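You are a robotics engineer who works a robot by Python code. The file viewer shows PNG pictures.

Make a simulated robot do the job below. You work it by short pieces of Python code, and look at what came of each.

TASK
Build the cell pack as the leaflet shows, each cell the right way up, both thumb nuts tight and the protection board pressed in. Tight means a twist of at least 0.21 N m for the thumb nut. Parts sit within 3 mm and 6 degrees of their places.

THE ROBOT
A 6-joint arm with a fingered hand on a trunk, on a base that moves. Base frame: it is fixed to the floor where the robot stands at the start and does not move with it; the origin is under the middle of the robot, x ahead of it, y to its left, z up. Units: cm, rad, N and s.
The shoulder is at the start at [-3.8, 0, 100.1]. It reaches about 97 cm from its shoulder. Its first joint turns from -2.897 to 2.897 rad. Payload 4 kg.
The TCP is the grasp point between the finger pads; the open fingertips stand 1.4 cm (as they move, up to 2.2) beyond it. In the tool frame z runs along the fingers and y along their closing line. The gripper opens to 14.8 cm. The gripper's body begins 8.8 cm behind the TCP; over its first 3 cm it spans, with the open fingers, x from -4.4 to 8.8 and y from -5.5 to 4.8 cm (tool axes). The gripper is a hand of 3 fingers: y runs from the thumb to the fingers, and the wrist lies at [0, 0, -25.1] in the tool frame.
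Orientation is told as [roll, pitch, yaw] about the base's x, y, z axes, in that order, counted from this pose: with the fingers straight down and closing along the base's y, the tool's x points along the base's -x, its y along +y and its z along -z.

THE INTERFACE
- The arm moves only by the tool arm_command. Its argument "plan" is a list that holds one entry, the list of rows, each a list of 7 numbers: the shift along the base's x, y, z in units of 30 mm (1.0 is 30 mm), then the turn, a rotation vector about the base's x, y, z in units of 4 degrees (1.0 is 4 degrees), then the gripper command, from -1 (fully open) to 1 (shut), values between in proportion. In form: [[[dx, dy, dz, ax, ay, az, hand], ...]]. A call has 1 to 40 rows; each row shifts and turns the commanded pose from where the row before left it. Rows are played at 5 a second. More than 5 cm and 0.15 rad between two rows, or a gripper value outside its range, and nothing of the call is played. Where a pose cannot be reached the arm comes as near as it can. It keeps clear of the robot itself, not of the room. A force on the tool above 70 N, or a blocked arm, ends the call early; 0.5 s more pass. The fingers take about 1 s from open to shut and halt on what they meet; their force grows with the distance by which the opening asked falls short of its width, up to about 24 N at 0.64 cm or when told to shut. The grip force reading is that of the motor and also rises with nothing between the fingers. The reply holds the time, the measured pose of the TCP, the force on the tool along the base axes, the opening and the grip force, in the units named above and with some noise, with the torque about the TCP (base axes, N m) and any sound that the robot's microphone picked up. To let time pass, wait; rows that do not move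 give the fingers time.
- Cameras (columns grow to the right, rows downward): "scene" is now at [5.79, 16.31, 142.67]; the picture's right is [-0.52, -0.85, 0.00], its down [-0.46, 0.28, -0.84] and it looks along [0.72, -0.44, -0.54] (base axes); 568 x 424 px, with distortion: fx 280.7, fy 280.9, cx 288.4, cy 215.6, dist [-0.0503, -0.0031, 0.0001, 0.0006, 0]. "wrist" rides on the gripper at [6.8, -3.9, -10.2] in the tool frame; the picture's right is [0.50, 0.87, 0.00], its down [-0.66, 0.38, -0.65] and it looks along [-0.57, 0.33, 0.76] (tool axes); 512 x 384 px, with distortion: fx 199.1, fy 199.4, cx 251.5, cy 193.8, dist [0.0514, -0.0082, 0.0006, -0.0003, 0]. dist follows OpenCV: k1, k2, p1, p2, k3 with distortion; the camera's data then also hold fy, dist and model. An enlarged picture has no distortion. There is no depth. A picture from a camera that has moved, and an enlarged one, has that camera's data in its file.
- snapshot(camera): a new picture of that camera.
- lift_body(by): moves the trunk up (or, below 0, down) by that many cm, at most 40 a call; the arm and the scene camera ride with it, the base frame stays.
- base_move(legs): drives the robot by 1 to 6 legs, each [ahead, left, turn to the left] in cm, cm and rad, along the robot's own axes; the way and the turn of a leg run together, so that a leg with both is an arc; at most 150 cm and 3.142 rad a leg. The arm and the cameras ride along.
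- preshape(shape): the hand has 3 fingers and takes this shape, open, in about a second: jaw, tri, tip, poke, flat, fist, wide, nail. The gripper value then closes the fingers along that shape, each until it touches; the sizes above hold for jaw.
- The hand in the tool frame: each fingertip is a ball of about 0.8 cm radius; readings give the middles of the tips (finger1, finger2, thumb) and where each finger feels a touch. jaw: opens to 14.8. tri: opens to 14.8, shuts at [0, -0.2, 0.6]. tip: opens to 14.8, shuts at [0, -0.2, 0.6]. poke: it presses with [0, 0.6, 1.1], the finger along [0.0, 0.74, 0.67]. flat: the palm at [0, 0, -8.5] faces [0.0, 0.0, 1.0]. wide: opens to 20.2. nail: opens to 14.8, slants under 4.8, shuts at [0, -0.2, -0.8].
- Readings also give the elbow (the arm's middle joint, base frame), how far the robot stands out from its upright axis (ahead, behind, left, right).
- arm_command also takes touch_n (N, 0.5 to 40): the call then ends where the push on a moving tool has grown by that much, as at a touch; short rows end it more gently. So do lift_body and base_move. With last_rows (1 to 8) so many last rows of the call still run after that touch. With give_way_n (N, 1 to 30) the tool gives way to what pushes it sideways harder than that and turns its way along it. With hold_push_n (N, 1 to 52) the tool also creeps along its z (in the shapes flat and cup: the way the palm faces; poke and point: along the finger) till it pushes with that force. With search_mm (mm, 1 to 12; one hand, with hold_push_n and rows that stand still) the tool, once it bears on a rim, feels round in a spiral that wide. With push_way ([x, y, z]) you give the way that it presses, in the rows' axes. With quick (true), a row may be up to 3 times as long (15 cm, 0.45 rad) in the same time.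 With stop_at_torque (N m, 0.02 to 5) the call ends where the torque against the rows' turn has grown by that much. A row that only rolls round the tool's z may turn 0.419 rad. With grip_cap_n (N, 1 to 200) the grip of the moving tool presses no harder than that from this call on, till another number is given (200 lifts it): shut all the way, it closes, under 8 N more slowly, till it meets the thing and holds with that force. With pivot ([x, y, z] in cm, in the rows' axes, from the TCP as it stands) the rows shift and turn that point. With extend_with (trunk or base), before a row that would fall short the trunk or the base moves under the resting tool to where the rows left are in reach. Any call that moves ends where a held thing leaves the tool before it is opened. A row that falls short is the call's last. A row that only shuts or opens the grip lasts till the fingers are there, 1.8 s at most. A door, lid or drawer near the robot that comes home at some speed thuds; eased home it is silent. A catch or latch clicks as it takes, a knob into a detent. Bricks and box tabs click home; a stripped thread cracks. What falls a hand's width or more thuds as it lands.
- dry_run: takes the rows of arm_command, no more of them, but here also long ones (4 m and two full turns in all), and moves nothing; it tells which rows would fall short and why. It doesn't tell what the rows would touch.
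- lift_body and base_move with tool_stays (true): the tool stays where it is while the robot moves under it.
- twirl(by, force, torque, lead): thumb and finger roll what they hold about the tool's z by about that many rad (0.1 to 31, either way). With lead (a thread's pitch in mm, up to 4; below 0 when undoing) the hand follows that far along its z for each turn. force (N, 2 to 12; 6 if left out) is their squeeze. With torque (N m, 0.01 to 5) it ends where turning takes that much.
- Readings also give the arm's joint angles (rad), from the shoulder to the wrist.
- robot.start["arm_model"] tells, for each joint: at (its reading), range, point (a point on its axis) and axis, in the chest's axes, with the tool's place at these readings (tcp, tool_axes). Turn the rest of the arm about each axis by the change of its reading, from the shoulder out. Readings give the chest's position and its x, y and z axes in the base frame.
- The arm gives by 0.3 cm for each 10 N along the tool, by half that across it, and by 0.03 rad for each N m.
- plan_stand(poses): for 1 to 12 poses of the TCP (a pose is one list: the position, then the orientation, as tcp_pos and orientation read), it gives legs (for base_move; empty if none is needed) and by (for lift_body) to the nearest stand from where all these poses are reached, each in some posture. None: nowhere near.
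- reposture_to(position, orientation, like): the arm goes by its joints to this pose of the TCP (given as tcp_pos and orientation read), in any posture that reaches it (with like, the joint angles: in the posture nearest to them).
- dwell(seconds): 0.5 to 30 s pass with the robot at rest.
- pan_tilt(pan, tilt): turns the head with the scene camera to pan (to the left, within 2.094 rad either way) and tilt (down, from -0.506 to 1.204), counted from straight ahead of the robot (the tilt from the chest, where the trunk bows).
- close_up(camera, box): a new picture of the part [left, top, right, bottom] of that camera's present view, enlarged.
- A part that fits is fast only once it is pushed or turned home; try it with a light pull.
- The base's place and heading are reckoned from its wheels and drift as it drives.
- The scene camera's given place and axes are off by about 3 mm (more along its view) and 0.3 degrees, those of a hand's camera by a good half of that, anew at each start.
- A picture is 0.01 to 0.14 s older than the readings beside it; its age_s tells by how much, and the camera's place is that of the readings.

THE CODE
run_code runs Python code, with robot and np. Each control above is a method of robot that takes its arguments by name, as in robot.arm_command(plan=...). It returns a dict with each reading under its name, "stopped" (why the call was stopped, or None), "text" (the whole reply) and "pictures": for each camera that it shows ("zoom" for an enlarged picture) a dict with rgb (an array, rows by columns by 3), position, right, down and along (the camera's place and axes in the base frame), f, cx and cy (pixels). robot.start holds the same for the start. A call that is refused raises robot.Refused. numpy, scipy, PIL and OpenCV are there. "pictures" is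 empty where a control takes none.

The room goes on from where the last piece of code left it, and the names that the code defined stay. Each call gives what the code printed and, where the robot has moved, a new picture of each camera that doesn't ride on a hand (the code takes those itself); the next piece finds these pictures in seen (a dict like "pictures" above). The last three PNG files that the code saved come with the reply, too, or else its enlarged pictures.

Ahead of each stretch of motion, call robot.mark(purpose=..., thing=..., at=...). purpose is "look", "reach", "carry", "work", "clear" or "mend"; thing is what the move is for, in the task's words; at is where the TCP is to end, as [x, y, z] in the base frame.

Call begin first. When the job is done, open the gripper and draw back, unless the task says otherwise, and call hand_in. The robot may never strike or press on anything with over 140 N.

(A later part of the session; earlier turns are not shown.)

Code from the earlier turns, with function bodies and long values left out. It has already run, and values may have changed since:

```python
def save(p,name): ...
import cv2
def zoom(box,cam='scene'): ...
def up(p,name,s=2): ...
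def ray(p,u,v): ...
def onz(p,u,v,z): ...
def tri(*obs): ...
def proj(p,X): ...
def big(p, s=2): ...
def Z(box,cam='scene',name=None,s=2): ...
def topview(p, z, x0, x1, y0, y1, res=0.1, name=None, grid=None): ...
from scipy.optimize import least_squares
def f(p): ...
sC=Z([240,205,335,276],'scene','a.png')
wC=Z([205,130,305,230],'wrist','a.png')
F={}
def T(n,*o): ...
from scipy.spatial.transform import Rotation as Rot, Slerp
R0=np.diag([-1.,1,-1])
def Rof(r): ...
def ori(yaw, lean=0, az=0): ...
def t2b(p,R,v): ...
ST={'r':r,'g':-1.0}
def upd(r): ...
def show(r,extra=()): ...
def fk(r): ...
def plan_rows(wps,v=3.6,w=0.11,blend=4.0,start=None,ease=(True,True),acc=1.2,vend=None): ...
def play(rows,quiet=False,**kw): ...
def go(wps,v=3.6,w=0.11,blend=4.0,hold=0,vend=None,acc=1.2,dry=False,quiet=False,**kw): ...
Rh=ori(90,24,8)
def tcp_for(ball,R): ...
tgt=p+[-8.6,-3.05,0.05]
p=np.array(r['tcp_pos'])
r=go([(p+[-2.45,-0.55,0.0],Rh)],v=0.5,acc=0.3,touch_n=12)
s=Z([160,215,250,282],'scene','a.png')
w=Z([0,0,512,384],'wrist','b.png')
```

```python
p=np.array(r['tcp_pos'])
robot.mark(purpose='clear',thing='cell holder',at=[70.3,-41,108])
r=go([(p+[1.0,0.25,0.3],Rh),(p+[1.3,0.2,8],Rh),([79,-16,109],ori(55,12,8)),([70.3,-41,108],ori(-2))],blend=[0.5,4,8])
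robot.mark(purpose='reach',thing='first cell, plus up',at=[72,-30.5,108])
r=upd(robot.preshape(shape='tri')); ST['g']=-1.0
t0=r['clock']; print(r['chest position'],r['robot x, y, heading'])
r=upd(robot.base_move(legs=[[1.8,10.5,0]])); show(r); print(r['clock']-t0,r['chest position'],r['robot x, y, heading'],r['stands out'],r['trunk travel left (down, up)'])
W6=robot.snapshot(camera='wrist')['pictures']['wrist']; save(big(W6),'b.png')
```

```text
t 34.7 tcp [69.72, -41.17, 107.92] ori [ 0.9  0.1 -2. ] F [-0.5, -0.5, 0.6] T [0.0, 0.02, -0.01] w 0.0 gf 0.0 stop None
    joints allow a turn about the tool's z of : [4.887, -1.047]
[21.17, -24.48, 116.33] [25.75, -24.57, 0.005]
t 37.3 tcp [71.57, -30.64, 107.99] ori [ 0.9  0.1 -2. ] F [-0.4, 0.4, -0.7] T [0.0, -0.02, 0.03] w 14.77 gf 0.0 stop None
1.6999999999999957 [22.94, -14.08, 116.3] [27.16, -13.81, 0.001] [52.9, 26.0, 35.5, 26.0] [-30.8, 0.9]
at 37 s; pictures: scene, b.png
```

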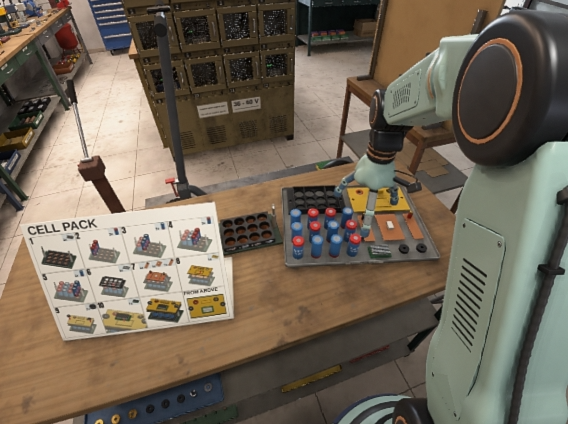

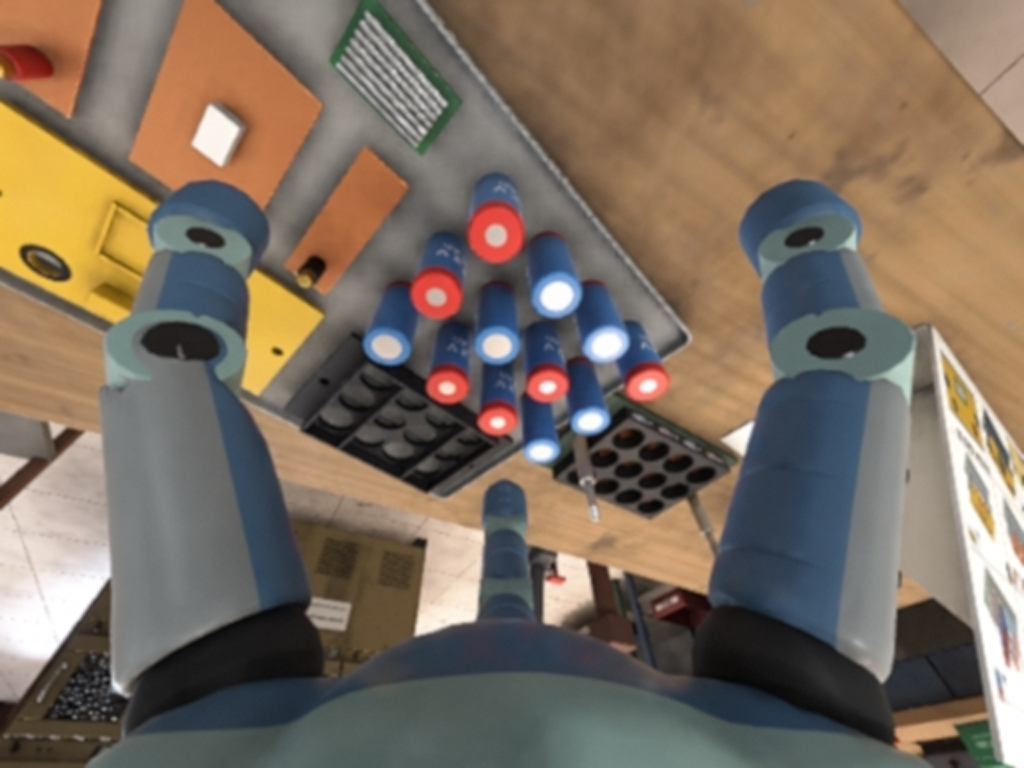

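```python
def sample(p,P):
    uv=proj(p,P).astype(np.float32)
    im=np.asarray(p['rgb']).astype(np.float32)
    H,Wd=im.shape[:2]
    ok=(uv[:,0]>1)&(uv[:,0]<Wd-2)&(uv[:,1]>1)&(uv[:,1]<H-2)
    from scipy.ndimage import map_coordinates
    out=np.stack([map_coordinates(im[...,c],[uv[:,1],uv[:,0]],order=1,mode='nearest') for c in range(3)],1)
    return out,ok
def circ(p,c,rad,search=0.35,fn=None,sign=0,angles=None,it=2,fixr=False,tol=0.03,minn=10):
    """fit a horizontal circle near c (3D); returns centre, radius, share of inliers, inlier points"""
    c=np.array(c,float); rng=np.random.default_rng(0)
    A=np.radians(angles if angles is not None else np.arange(0,360,5))
    from scipy.ndimage import gaussian_filter1d
    r0=rad
    for k in range(it):
        rr=np.arange(max(0.05,rad-search),rad+search,0.01)
        P=np.stack([c[0]+np.outer(np.cos(A),rr),c[1]+np.outer(np.sin(A),rr),np.full((len(A),len(rr)),c[2])],-1)
        v,ok=sample(p,P.reshape(-1,3)); v=v.reshape(len(A),len(rr),3); ok=ok.reshape(len(A),len(rr)).all(1)
        if fn is not None:
            g=gaussian_filter1d(fn(v),3,axis=1,order=1,mode='nearest'); g=g*sign if sign else np.abs(g)
        else:
            g=np.linalg.norm(gaussian_filter1d(v,3,axis=1,order=1,mode='nearest'),axis=2)
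        j=g.argmax(1); ok&=(j>1)&(j<len(rr)-2)
        pts=P[np.arange(len(A)),j][ok][:,:2]
        if len(pts)<minn: return None
        best=None
        for _ in range(300):
            q=pts[rng.choice(len(pts),3,replace=False)]
            try: s=np.linalg.solve(np.c_[2*q,np.ones(3)],(q**2).sum(1))
            except Exception: continue
            R=np.sqrt(max(s[2]+s[:2]@s[:2],0))
            if abs(R-r0)>(0.04 if fixr else 0.2): continue
            inl=np.abs(np.linalg.norm(pts-s[:2],axis=1)-R)<tol
            if best is None or inl.sum()>best.sum(): best=inl; sb=np.r_[s[:2],R]
        if best is None or best.sum()<minn: return None
        for _ in range(2):
            q=pts[best]
            s=least_squares(lambda x:np.linalg.norm(q-x[:2],axis=1)-(r0 if fixr else x[2]),sb).x; sb=s
            if fixr: s[2]=r0
            best=np.abs(np.linalg.norm(pts-s[:2],axis=1)-s[2])<tol*1.3
        c=np.r_[s[:2],c[2]]; rad=s[2]; search=min(search,0.15)
    return c,rad,best.sum()/len(A),pts[best]
def zoom_at(cam,X,half,name=None,ref=None,s=1):
    """enlarged picture around the 3D point X; half = half width in pixels of the plain picture"""
    ref=ref or robot.snapshot(camera=cam)['pictures'][cam]
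    u,v=proj(ref,X)[0]; H,Wd=ref['rgb'].shape[:2]
    hx=half;hy=half*0.75
    u=np.clip(u,hx,Wd-hx);v=np.clip(v,hy,H-hy)
    q=zoom([u-hx,v-hy,u+hx,v+hy],cam)
    if s!=1: q=big(q,s)
    if name: save(q,name)
    return q
TOP={'c00':'R','c01':'B','c02':'B','c03':'R','c10':'B','c11':'R','c12':'B','c13':'R','c20':'B','c21':'R','c22':'R','c23':'B'}
def celltop(p,X,kind):
    fn=(lambda v:v[...,0]-v[...,1]) if kind=='R' else (lambda v:v[...,2]-v[...,0])
    return circ(p,X,0.58 if kind=='R' else 1.0,0.5,fn,1,it=3)
W6=robot.snapshot(camera='wrist')['pictures']['wrist'];S6=robot.snapshot(camera='scene')['pictures']['scene']
wC6=zoom_at('wrist',(F['c11']+F['c12'])/2+[-2,-1,0],90,'a.png',W6,2)
sC6=zoom_at('scene',(F['c11']+F['c12'])/2,47,'b.png',S6,2)
for n,k in TOP.items():
    o=[celltop(p,F[n],k) for p in (sC,wC,sC6,wC6)]
    print(n,[ (np.round(x[0][:2]-F[n][:2],2).tolist(),round(x[1],2),round(x[2],1)) if x else None for x in o])
sH6=zoom_at('scene',[90.6,-2.9,92],47,'c.png',S6,2)
wH6=zoom_at('wrist',[90.6,-2.9,92],60,None,W6,2)
```

```text
c00 [([0.19, 0.01], np.float64(0.6), np.float64(1.0)), ([-0.12, -0.06], np.float64(0.59), np.float64(1.0)), ([0.26, -0.13], np.float64(0.6), np.float64(1.0)), ([-0.05, -0.21], np.float64(0.59), np.float64(1.0))]
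c01 [([0.17, -0.0], np.float64(1.0), np.float64(1.0)), ([-0.13, -0.07], np.float64(1.01), np.float64(1.0)), ([0.23, -0.14], np.float64(1.0), np.float64(1.0)), ([-0.04, -0.17], np.float64(0.97), np.float64(1.0))]
c02 [([0.16, 0.01], np.float64(1.0), np.float64(1.0)), ([-0.12, -0.03], np.float64(1.0), np.float64(1.0)), ([0.23, -0.13], np.float64(1.0), np.float64(1.0)), ([-0.01, -0.07], np.float64(0.99), np.float64(1.0))]
c03 [([0.16, 0.01], np.float64(0.6), np.float64(1.0)), ([-0.11, -0.03], np.float64(0.6), np.float64(1.0)), ([0.23, -0.12], np.float64(0.6), np.float64(1.0)), ([0.03, -0.0], np.float64(0.59), np.float64(1.0))]
c10 [([0.21, 0.0], np.float64(1.0), np.float64(1.0)), ([-0.15, -0.01], np.float64(1.01), np.float64(0.9)), ([0.27, -0.15], np.float64(1.0), np.float64(1.0)), ([-0.14, -0.15], np.float64(1.0), np.float64(1.0))]
c11 [([0.19, 0.0], np.float64(0.6), np.float64(1.0)), ([-0.16, -0.04], np.float64(0.62), np.float64(1.0)), ([0.25, -0.13], np.float64(0.6), np.float64(1.0)), ([-0.13, -0.13], np.float64(0.58), np.float64(1.0))]
c12 [([0.19, -0.01], np.float64(1.0), np.float64(1.0)), ([-0.14, -0.06], np.float64(1.0), np.float64(1.0)), ([0.26, -0.14], np.float64(1.0), np.float64(1.0)), ([-0.09, -0.08], np.float64(0.99), np.float64(1.0))]
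c13 [([0.18, -0.0], np.float64(0.6), np.float64(1.0)), ([-0.14, -0.05], np.float64(0.6), np.float64(1.0)), ([0.25, -0.13], np.float64(0.6), np.float64(1.0)), ([-0.06, 0.0], np.float64(0.59), np.float64(1.0))]
c20 [([0.26, -0.0], np.float64(1.0), np.float64(1.0)), ([-0.16, -0.04], np.float64(1.0), np.float64(0.9)), ([0.32, -0.15], np.float64(1.0), np.float64(1.0)), ([-0.19, -0.16], np.float64(1.0), np.float64(1.0))]
c21 [([0.23, -0.01], np.float64(0.6), np.float64(1.0)), ([-0.18, -0.03], np.float64(0.61), np.float64(0.9)), ([0.3, -0.16], np.float64(0.6), np.float64(1.0)), ([-0.19, -0.1], np.float64(0.59), np.float64(1.0))]
c22 [([0.23, -0.02], np.float64(0.6), np.float64(1.0)), ([-0.16, -0.06], np.float64(0.61), np.float64(1.0)), ([0.3, -0.15], np.float64(0.6), np.float64(1.0)), ([-0.17, -0.07], np.float64(0.6), np.float64(1.0))]
c23 [([0.2, -0.01], np.float64(0.99), np.float64(1.0)), ([-0.18, -0.04], np.float64(1.0), np.float64(1.0)), ([0.27, -0.13], np.float64(1.0), np.float64(1.0)), ([-0.17, 0.03], np.float64(0.98), np.float64(1.0))]
at 37 s; pictures: a.png, b.png, c.png
```

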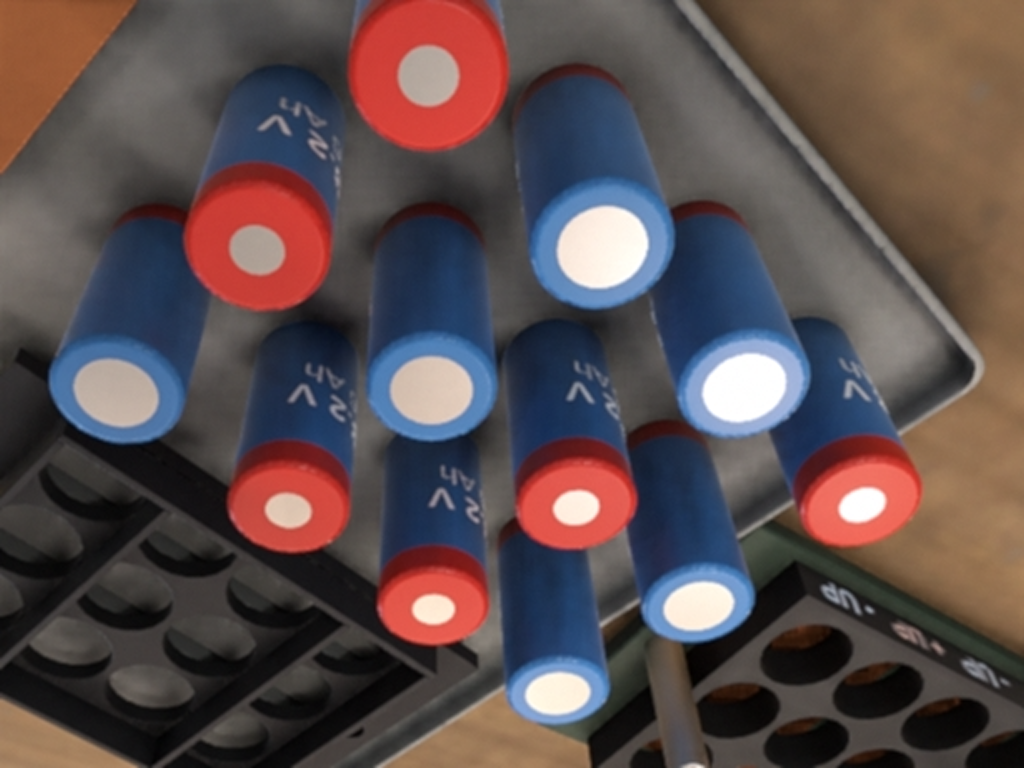

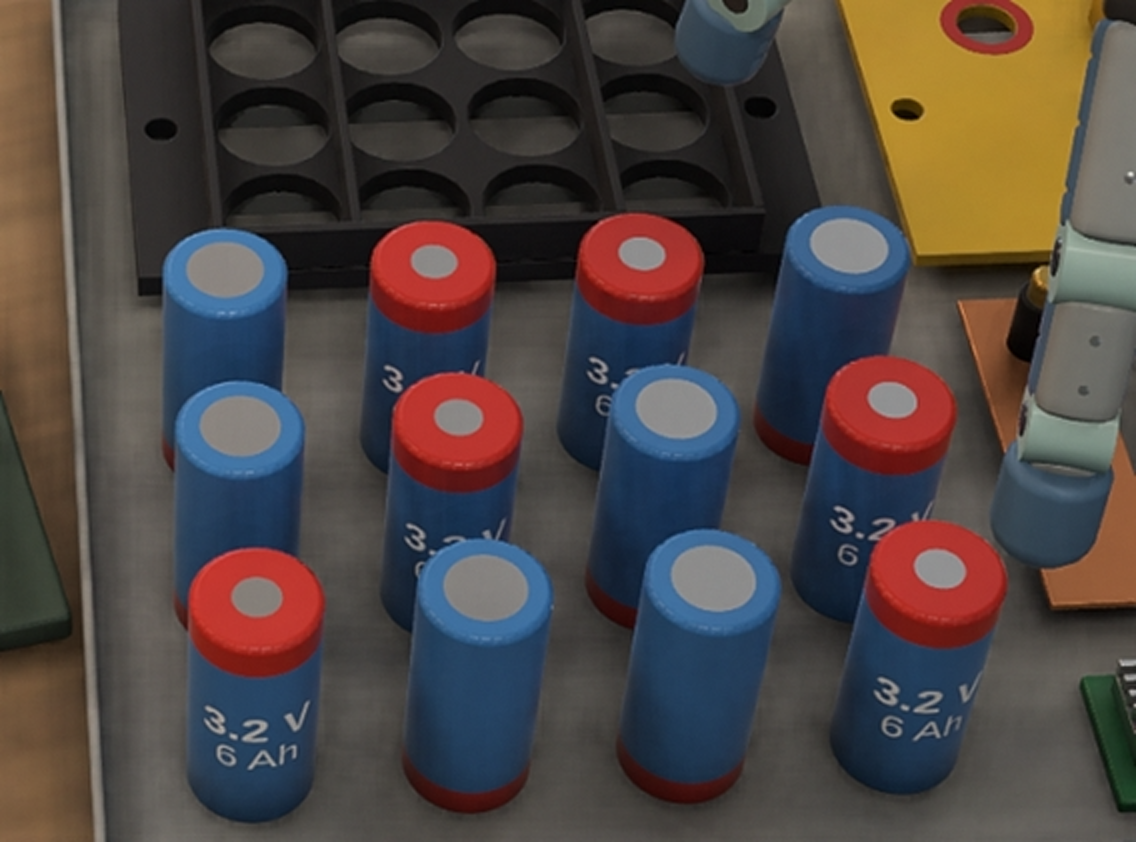

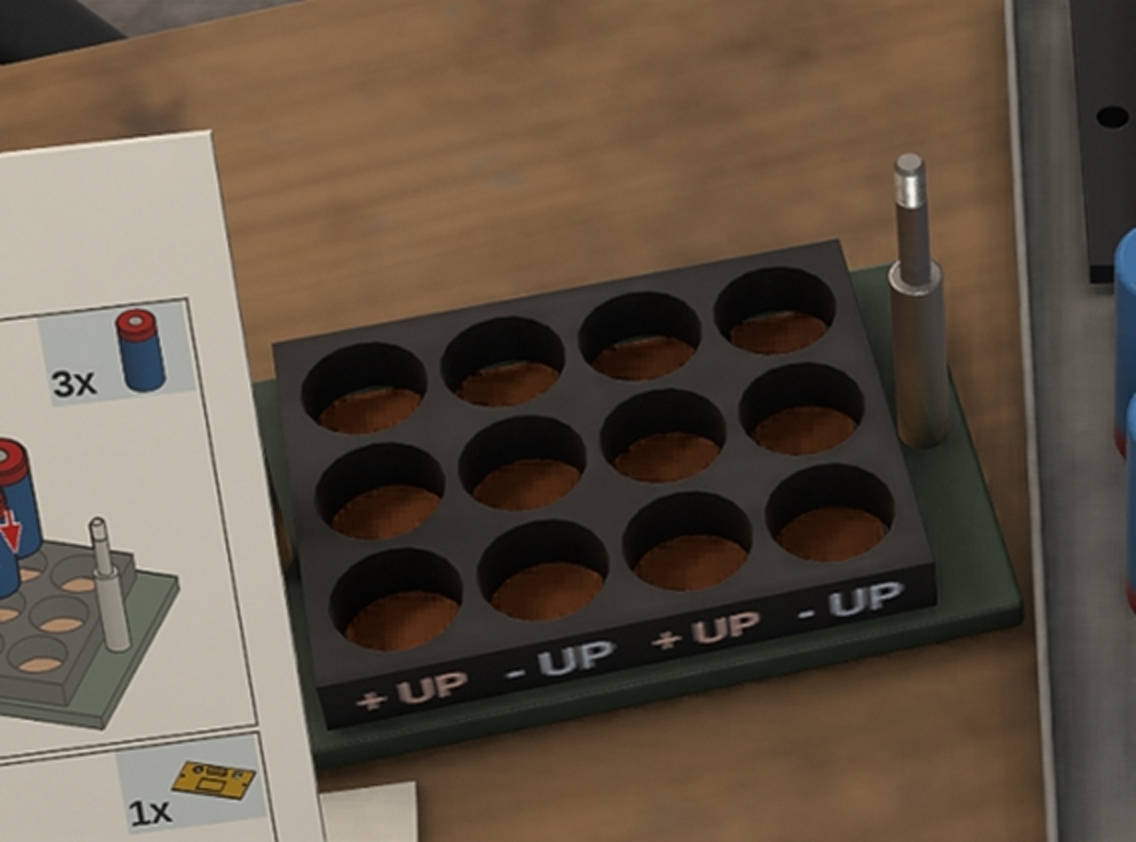

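```python
def grid(par,i,j,pitch):
    x,y,z,a=par[:4]; u=(i-1)*pitch; v=(1.5-j)*pitch
    return np.array([x+u*np.cos(a)-v*np.sin(a),y+u*np.sin(a)+v*np.cos(a),z])
def cam_of(p): return np.array(p['position'],float),np.array([p['right'],p['down'],p['along']],float).T
CAL={'wrist':np.zeros(6),'scene':np.zeros(6)}
def fix(p,cam,extra=None):
    """picture with the calibrated camera place"""
    e=CAL[cam]+(extra if extra is not None else 0)
    o,M=cam_of(p); q=dict(p); q['position']=o+M@e[:3]; M2=M@Rot.from_rotvec(e[3:]).as_matrix()
    q['right'],q['down'],q['along']=M2.T; return q
OBS=[]  # (cam,pose id,stand,kind,i,j,picture(no rgb),uv)
def slim(p): return {k:v for k,v in p.items() if k!='rgb'}
gC=np.array([79.6,-24.45,95.75,np.radians(-17.3)]); gH=np.array([90.6,-2.9,91.2,np.radians(-4.)])
lum=lambda v:np.log(v.sum(-1)+15)
def holefit(p,X,search=0.4): return circ(p,X,1.65,search,lambda v:np.log(v[...,2]+6),1,it=3,tol=0.03)
def add_cells(p,cam,pid,stand,names=None,minq=0.6):
    q=fix(p,cam);n=0
    for nme in (names or TOP):
        i,j=int(nme[1]),int(nme[2]); o=celltop(q,grid(gC,i,j,5.4),TOP[nme])
        if o and o[2]>minq and abs(o[1]-(0.6 if TOP[nme]=='R' else 1.0))<0.06: OBS.append((cam,pid,stand,'C',i,j,slim(p),proj(q,o[0])[0]));n+=1
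    return n
def add_holes(p,cam,pid,stand,ij=None,minq=0.45,search=0.4,pr=False):
    q=fix(p,cam);n=0
    for i,j in (ij or [(i,j) for i in range(3) for j in range(4)]):
        X=grid(gH,i,j,3.7); o=holefit(q,X,search)
        if pr: print(i,j,None if not o else (np.round(o[0]-X,2),round(o[1],3),round(o[2],2)))
        if o and o[2]>minq and abs(o[1]-1.64)<0.07: OBS.append((cam,pid,stand,'H',i,j,slim(p),proj(q,o[0])[0]));n+=1
    return n
print(add_cells(sC,'scene','s5',0),add_cells(wC,'wrist','w5',0),add_cells(sC6,'scene','s6',1),add_cells(wC6,'wrist','w6',1))
print(add_holes(sH6,'scene','s6',1,pr=True),add_holes(wH6,'wrist','w6',1,pr=True))
def solve(pr=True):
    global gC,gH
    pids=sorted({o[1] for o in OBS}); stands=sorted({o[2] for o in OBS}-{CURSTAND})
    def unpack(x):
        return x[:6],x[6:12],x[12:16],x[16:20],x[20:22],{k:x[22+6*n:28+6*n] for n,k in enumerate(pids)},{k:x[22+6*len(pids)+3*n:25+6*len(pids)+3*n] for n,k in enumerate(stands)}
    pre=[]
    for o in OBS:
        p=o[6];c,M=cam_of(p); pre.append((c,M,np.array([(o[7][0]-p['cx'])/p['f'],(o[7][1]-p['cy'])/p['f']])))
    def res(x):
        ew,es,C,H,pt,pe,st=unpack(x); out=[]
        Rm={k:Rot.from_rotvec((ew if k[0]=='w' else es)[3:]+pe[k][3:]).as_matrix() for k in pids}
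        for o,(c,M,xy) in zip(OBS,pre):
            X=grid(C,o[4],o[5],pt[0]) if o[3]=='C' else grid(H,o[4],o[5],pt[1])
            if o[2] in st:
                t=st[o[2]]; X=X+[t[0]-t[2]*(X[1]+20),t[1]+t[2]*(X[0]-26),0]
            e=(ew if o[0]=='wrist' else es)+pe[o[1]]
            v=Rm[o[1]].T@(M.T@(X-c)-e[:3])
            out+=list((v[:2]/v[2]-xy)*v[2]/(0.012+v[2]*0.0001))
        out=np.array(out); out=np.sign(out)*np.sqrt(2*4*(np.sqrt(1+out**2/4)-1))
        pr_=[ew[:3]/0.18,ew[3:]/0.003,es[:3]/[0.3,0.3,0.5],es[3:]/0.005,(pt-[5.4,3.7])/0.004]
        for k in pids: pr_+=[pe[k][:3]/0.03,pe[k][3:]/(0.0012 if k[0]=='w' else 0.0006)]
        for k in stands: pr_+=[st[k]/[0.15,0.15,0.002]]
        return np.concatenate([out]+pr_)
    x0=np.r_[CAL['wrist'],CAL['scene'],gC,gH,5.4,3.7,np.zeros(6*len(pids)+3*len(stands))]
    s=least_squares(res,x0,x_scale='jac')
    ew,es,C,H,pt,pe,st=unpack(s.x); CAL['wrist']=ew;CAL['scene']=es;gC=C;gH=H
    sd=np.sqrt(np.diag(np.linalg.inv(s.jac.T@s.jac)))
    if pr:
        with np.printoptions(precision=3):
            print('rms',np.sqrt(np.mean(s.fun[:2*len(OBS)]**2)),'n',len(OBS))
            print('wrist',ew[:3],np.degrees(ew[3:]),'sd',sd[:3]);print('scene',es[:3],np.degrees(es[3:]))
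            print('cells',C[:3],np.degrees(C[3]),'sd',sd[12:15]);print('holder',H[:3],np.degrees(H[3]),'sd',sd[16:19],pt,st)
            if pr>1:
                for k in pids: print(k,pe[k][:3],np.degrees(pe[k][3:]))
CURSTAND=1
solve(2)
```

```text
12 12 12 12
0 0 (array([-0.31, -0.3 ,  0.  ]), np.float64(1.641), np.float64(0.94))
0 1 (array([-0.39, -0.3 ,  0.  ]), np.float64(1.639), np.float64(0.99))
0 2 (array([-0.46, -0.29,  0.  ]), np.float64(1.641), np.float64(1.0))
0 3 (array([-0.54, -0.29,  0.  ]), np.float64(1.643), np.float64(1.0))
1 0 (array([-0.31, -0.39,  0.  ]), np.float64(1.638), np.float64(0.93))
1 1 (array([-0.38, -0.38,  0.  ]), np.float64(1.641), np.float64(1.0))
1 2 (array([-0.45, -0.38,  0.  ]), np.float64(1.64), np.float64(1.0))
1 3 (array([-0.53, -0.38,  0.  ]), np.float64(1.641), np.float64(1.0))
2 0 (array([-0.3 , -0.47,  0.  ]), np.float64(1.641), np.float64(0.99))
2 1 (array([-0.37, -0.46,  0.  ]), np.float64(1.64), np.float64(0.99))
2 2 (array([-0.45, -0.46,  0.  ]), np.float64(1.64), np.float64(1.0))
2 3 (array([-0.52, -0.46,  0.  ]), np.float64(1.641), np.float64(1.0))
0 0 (array([-0.71, -0.49,  0.  ]), np.float64(1.579), np.float64(0.96))
0 1 (array([-0.78, -0.44,  0.  ]), np.float64(1.583), np.float64(0.97))
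0 2 (array([-0.85, -0.37,  0.  ]), np.float64(1.589), np.float64(1.0))
0 3 (array([-0.93, -0.32,  0.  ]), np.float64(1.593), np.float64(0.93))
1 0 (array([-0.76, -0.57,  0.  ]), np.float64(1.582), np.float64(0.83))
1 1 (array([-0.84, -0.51,  0.  ]), np.float64(1.58), np.float64(0.92))
1 2 (array([-0.91, -0.45,  0.  ]), np.float64(1.585), np.float64(1.0))
1 3 (array([-0.32,  0.21,  0.  ]), np.float64(1.62), np.float64(0.36))
2 0 (array([-0.04, -0.02,  0.  ]), np.float64(1.517), np.float64(0.38))
2 1 (array([-0.27, -0.02,  0.  ]), np.float64(1.673), np.float64(0.31))
2 2 (array([-0.26,  0.18,  0.  ]), np.float64(1.617), np.float64(0.38))
2 3 (array([-0.43,  0.09,  0.  ]), np.float64(1.679), np.float64(0.31))
12 7
rms 0.16000855007168066 n 67
wrist [-0.041  0.016 -0.025] [0.021 0.101 0.014] sd [0.161 0.158 0.166]
scene [-0.091  0.087  0.042] [-0.219 -0.073  0.04 ]
cells [ 79.771 -24.329  95.32 ] -17.016364592083164 sd [0.166 0.17  0.168]
holder [90.    -2.948 90.901] -5.219476400564054 sd [0.179 0.181 0.173] [5.4   3.701] {0: array([-0.064,  0.077,  0.   ])}
s5 [ 0.011 -0.001  0.001] [-0.001  0.017 -0.009]
s6 [-0.012  0.002 -0.001] [-0.002 -0.019  0.01 ]
w5 [ 0.004 -0.001  0.014] [ 0.006 -0.003  0.006]
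w6 [-0.006  0.001 -0.015] [-0.002  0.019 -0.004]
at 37 s; pictures: none, as the robot has not moved
```

```python
def gfor(w): return 1-w/7.4
X=grid(gC,0,3,5.4); print(X)
tg=X+[0,0,-0.2]
robot.mark(purpose='reach',thing='cell, plus up, for the first column',at=list(tg))
r=go([(tg+[0,0,3.5],ori(-2),gfor(5.2)),(tg,ori(-2))],v=2.0,acc=0.8,blend=2,vend=0.3)
print(r['fingertips'],r['chest position'])
W7=robot.snapshot(camera='wrist')['pictures']['wrist']
w7=Z([130,80,380,300],'wrist','a.png')
s7=zoom_at('scene',X,40,'b.png',None,2)
```

```text
[ 72.24 -30.49  95.32]
t 39.6 tcp [72.28, -30.45, 94.98] ori [ 0.2  0.1 -2. ] F [0.7, 0.0, -1.0] T [-0.02, -0.05, -0.01] w 5.02 gf 0.1 stop None
    joints allow a turn about the tool's z of : [4.887, -1.047]
[[2.23, 1.36, 0.41], [-2.18, 1.21, 0.38], [-0.02, -3.44, 0.48]] [23.01, -13.94, 116.29]
at 40 s; pictures: scene, a.png, b.png
```

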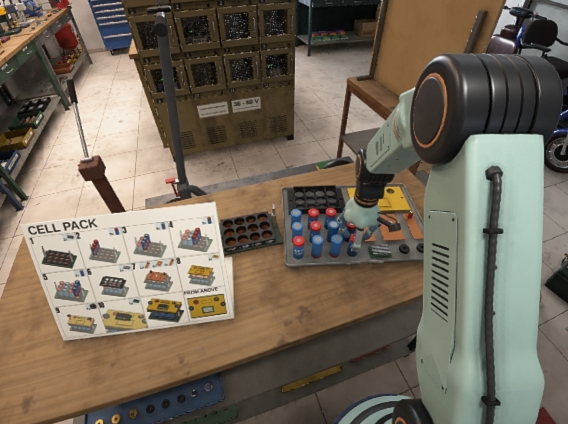

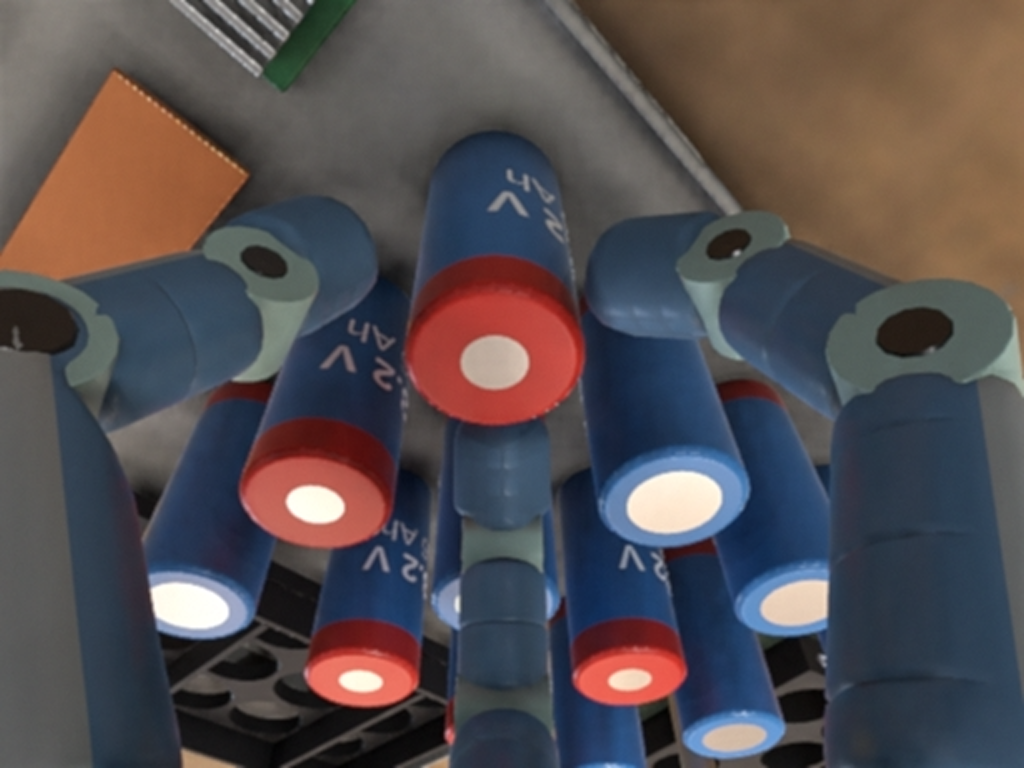

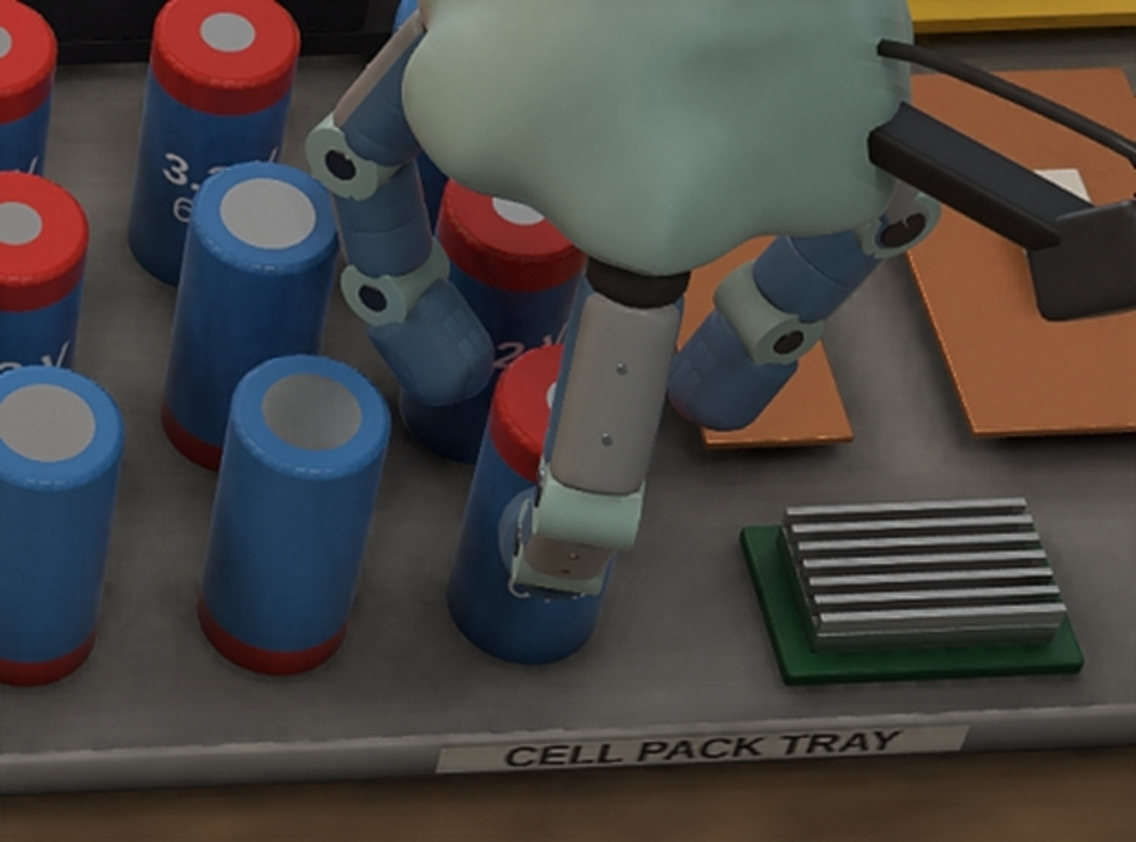

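```python
print(add_cells(w7,'wrist','w7',1,['c03','c13','c02','c22','c11']),add_cells(s7,'scene','s7',1,['c02','c12','c22']))
solve(2)
X=grid(gC,0,3,5.4)
r=ST['r']
def b2t(r,X): return (Rof(r).inv().apply(np.array(X)-np.array(r['tcp_pos'])))@R0
print('cell top in tool',b2t(r,X))
q=fix(w7,'wrist'); im=q['rgb'].copy()
for t in r['fingertips']:
    B=t2b(r['tcp_pos'],Rof(r),np.array(t)); u,v=proj(q,B)[0]; d=(B-q['position'])@q['along']
    cv2.circle(im,(int(round(u)),int(round(v))),int(round(0.8*q['f']/d)),(0,255,0),1)
save({'rgb':im},'a.png')
q=fix(s7,'scene'); im=q['rgb'].copy()
for t in r['fingertips']:
    B=t2b(r['tcp_pos'],Rof(r),np.array(t)); u,v=proj(q,B)[0]; d=(B-q['position'])@q['along']
    cv2.circle(im,(int(round(u)),int(round(v))),int(round(0.8*q['f']/d)),(0,255,0),1)
save({'rgb':im},'b.png')
```

```text
5 3
rms 0.19943553449992202 n 75
wrist [-0.04   0.021 -0.037] [0.045 0.103 0.042] sd [0.16  0.158 0.166]
scene [-0.1    0.093  0.04 ] [-0.225 -0.036  0.06 ]
cells [ 79.726 -24.387  95.311] -17.069049673763587 sd [0.164 0.167 0.166]
holder [89.974 -3.015 90.878] -5.265805884591503 sd [0.176 0.178 0.17 ] [5.4   3.701] {0: array([-0.038,  0.093,  0.   ])}
s5 [ 0.008 -0.002  0.001] [ 0.     0.01  -0.009]
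s6 [-0.005  0.003 -0.001] [-0.004 -0.005  0.009]
s7 [-0.003  0.     0.   ] [ 0.001 -0.006  0.   ]
w5 [ 0.002 -0.004  0.012] [ 0.01  -0.016  0.008]
w6 [-0.022 -0.033 -0.04 ] [ 0.025 -0.015  0.015]
w7 [0.018 0.038 0.027] [-0.028  0.048 -0.017]
cell top in tool [ 0.09 -0.1  -0.33]
at 40 s; pictures: a.png, b.png
```

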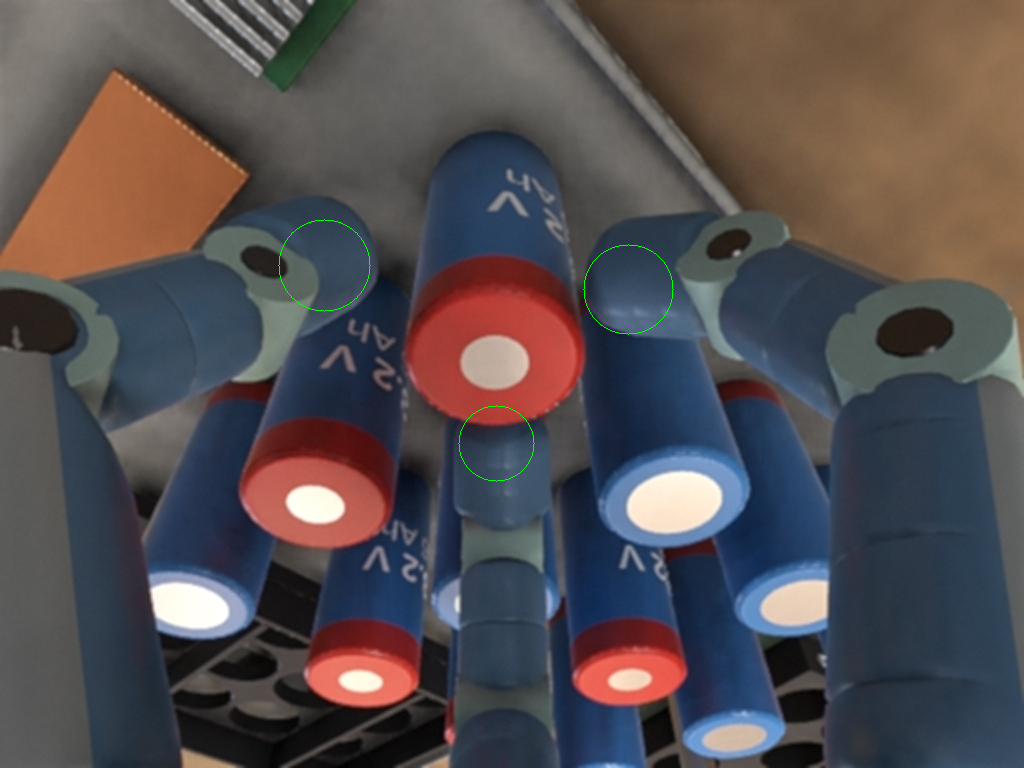

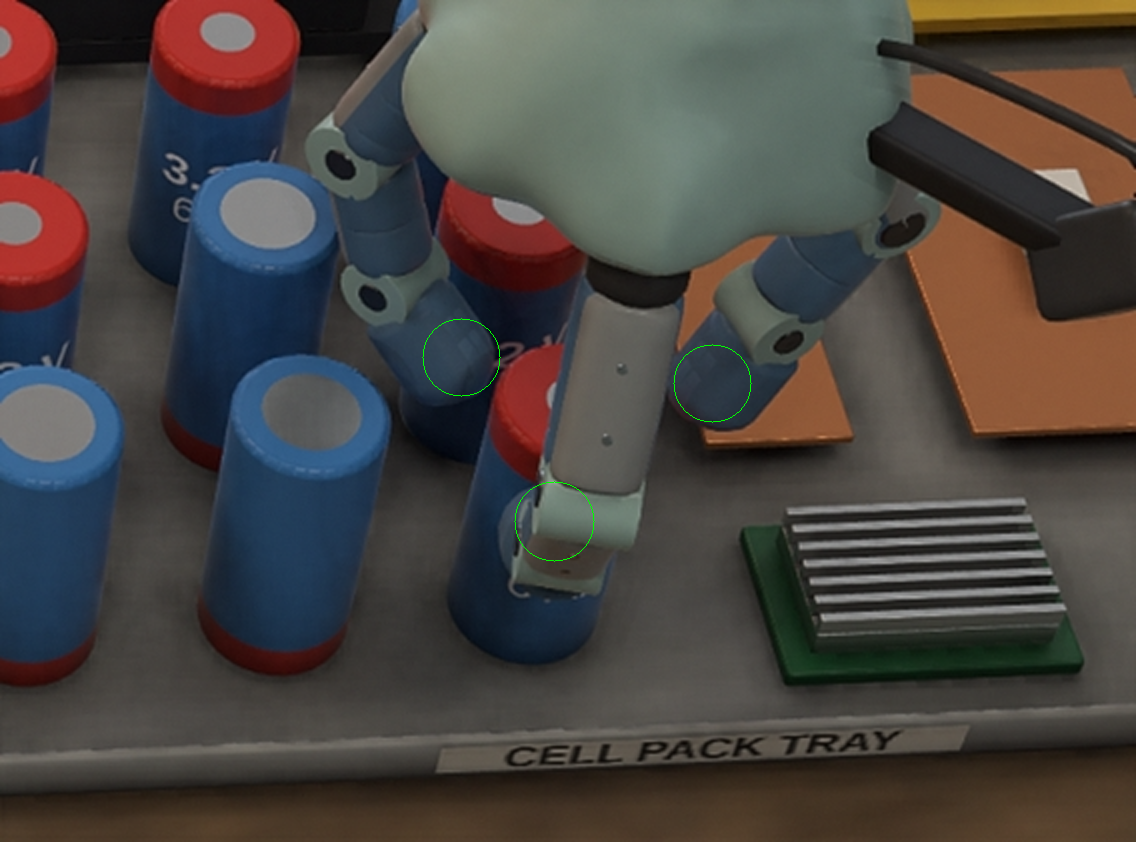

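```python
r=play([[0,0,0,0,0,0,1.0]],grip_cap_n=7)
print(r['fingertips'])
w8=Z([130,80,380,300],'wrist','a.png')
s8=zoom_at('scene',X,40,'b.png',None,2)
o=celltop(fix(w8,'wrist'),X,'R'); print(o[0]-X,o[1],b2t(r,o[0]))
```

```text
t 41.1 tcp [72.28, -30.46, 94.97] ori [ 0.2  0.1 -2. ] F [0.1, -0.5, -0.1] T [-0.03, -0.02, 0.02] w 3.12 gf 4.9 stop None
    mean force : [-0.03, -0.02, -0.18]
    touch : [[1.44, 0.72, 0.56], [-1.26, 0.65, 0.46], [0.01, -1.8, 0.59]]
    joints allow a turn about the tool's z of : [4.887, -1.047]
[[1.97, 1.13, 0.51], [-1.74, 0.99, 0.58], [0.09, -2.49, 0.6]]
[-0.04 -0.1   0.  ] 0.6108806056350662 [ 0.12 -0.19 -0.34]
at 41 s; pictures: scene, a.png, b.png
```

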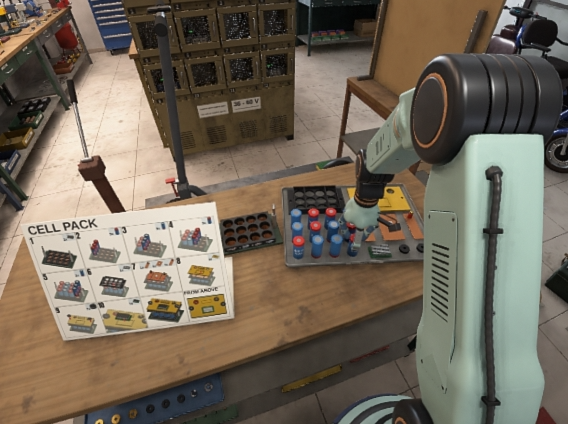

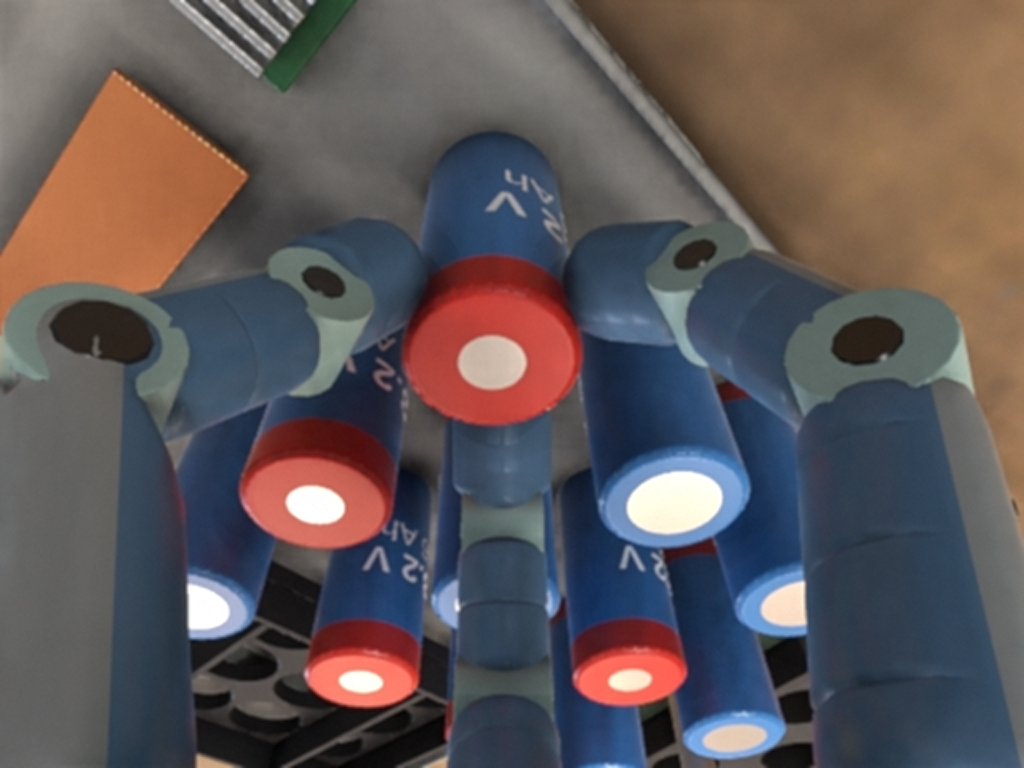

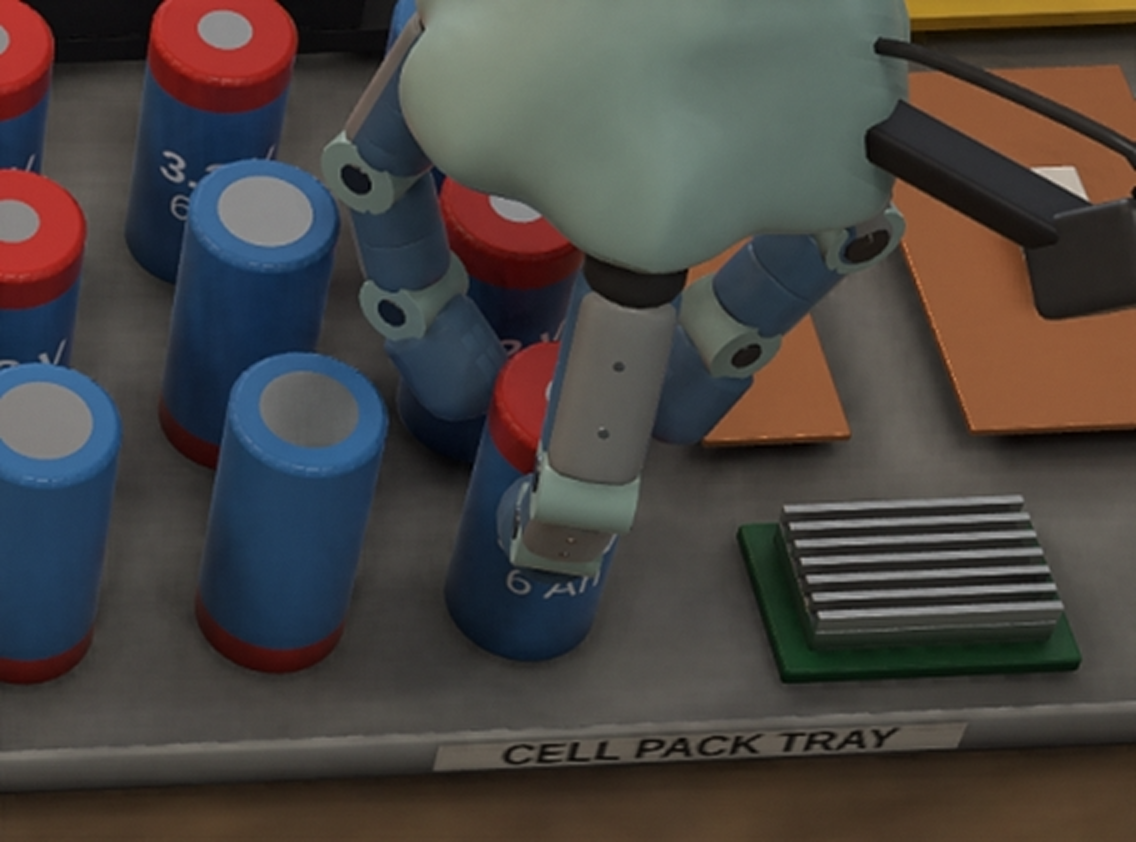

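```python
def camang(r):  # base azimuth from the tool axis to the hand camera
    v=t2b([0,0,0],Rof(r),np.array([6.8,-3.9,0])); return np.degrees(np.arctan2(v[1],v[0]))
def botfit(q,r,c,rad=1.56,search=0.3):
    a=camang(r)
    return circ(q,c,rad,search,None,0,angles=np.arange(a-70,a+71,2.5),it=3,fixr=True,tol=0.025)
for L in (6.6,6.8,7.0):
  for rad in (1.5,1.55,1.6):
    o=botfit(fix(w7,'wrist'),r,X-[0,0,L],rad); print(L,rad,o[0]-X,round(o[2],2))
r=play([[0,0,0,0,0,0,1.0]],grip_cap_n=12,quiet=True)
p=np.array(r['tcp_pos'])
Hh=grid(gH,1,0,3.7); Rp=ori(-4)
off=t2b([0,0,0],Rp,np.array([0.12,-0.2,6.65]))
tg=Hh+[0,0,1.0]-off
robot.mark(purpose='carry',thing='cell, plus up, first column middle',at=list(Hh+[0,0,-1.5]-off))
r=go([(p+[0,0,10.5],ori(-2)),([tg[0],tg[1],105.0],Rp),(tg,Rp)],blend=[2.2,3.0],vend=0.3)
print(r['fingertips'],r['chest position'])
w9=Z([130,80,380,300],'wrist','a.png')
s9=zoom_at('scene',Hh+[0,-3,2],45,'b.png',None,2)
```

```text
6.6 1.5 [-0.22 -0.17 -6.6 ] 0.88
6.6 1.55 [-0.17 -0.14 -6.6 ] 0.95
6.6 1.6 [-0.12 -0.11 -6.6 ] 0.91
6.8 1.5 [-0.15 -0.14 -6.8 ] 0.84
6.8 1.55 [-0.11 -0.1  -6.8 ] 0.96
6.8 1.6 [-0.06 -0.08 -6.8 ] 0.95
7.0 1.5 [-0.09 -0.1  -7.  ] 0.72
7.0 1.55 [-0.04 -0.07 -7.  ] 0.89
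7.0 1.6 [ 0.01 -0.05 -7.  ] 0.98
t 45.7 tcp [90.59, 2.71, 98.55] ori [-0.4  0.2 -4. ] F [-0.5, -0.5, -1.3] T [0.0, -0.03, -0.01] w 3.11 gf 12.2 stop None
    touch : [[1.28, 0.66, 0.48], [-1.3, 0.54, 0.59], [-0.06, -1.85, 0.49]]
    joints allow a turn about the tool's z of : [4.189, -1.745]
[[1.7, 1.01, 0.59], [-1.74, 0.99, 0.58], [0.04, -2.4, 0.54]] [23.03, -13.94, 116.29]
at 46 s; pictures: scene, a.png, b.png
```

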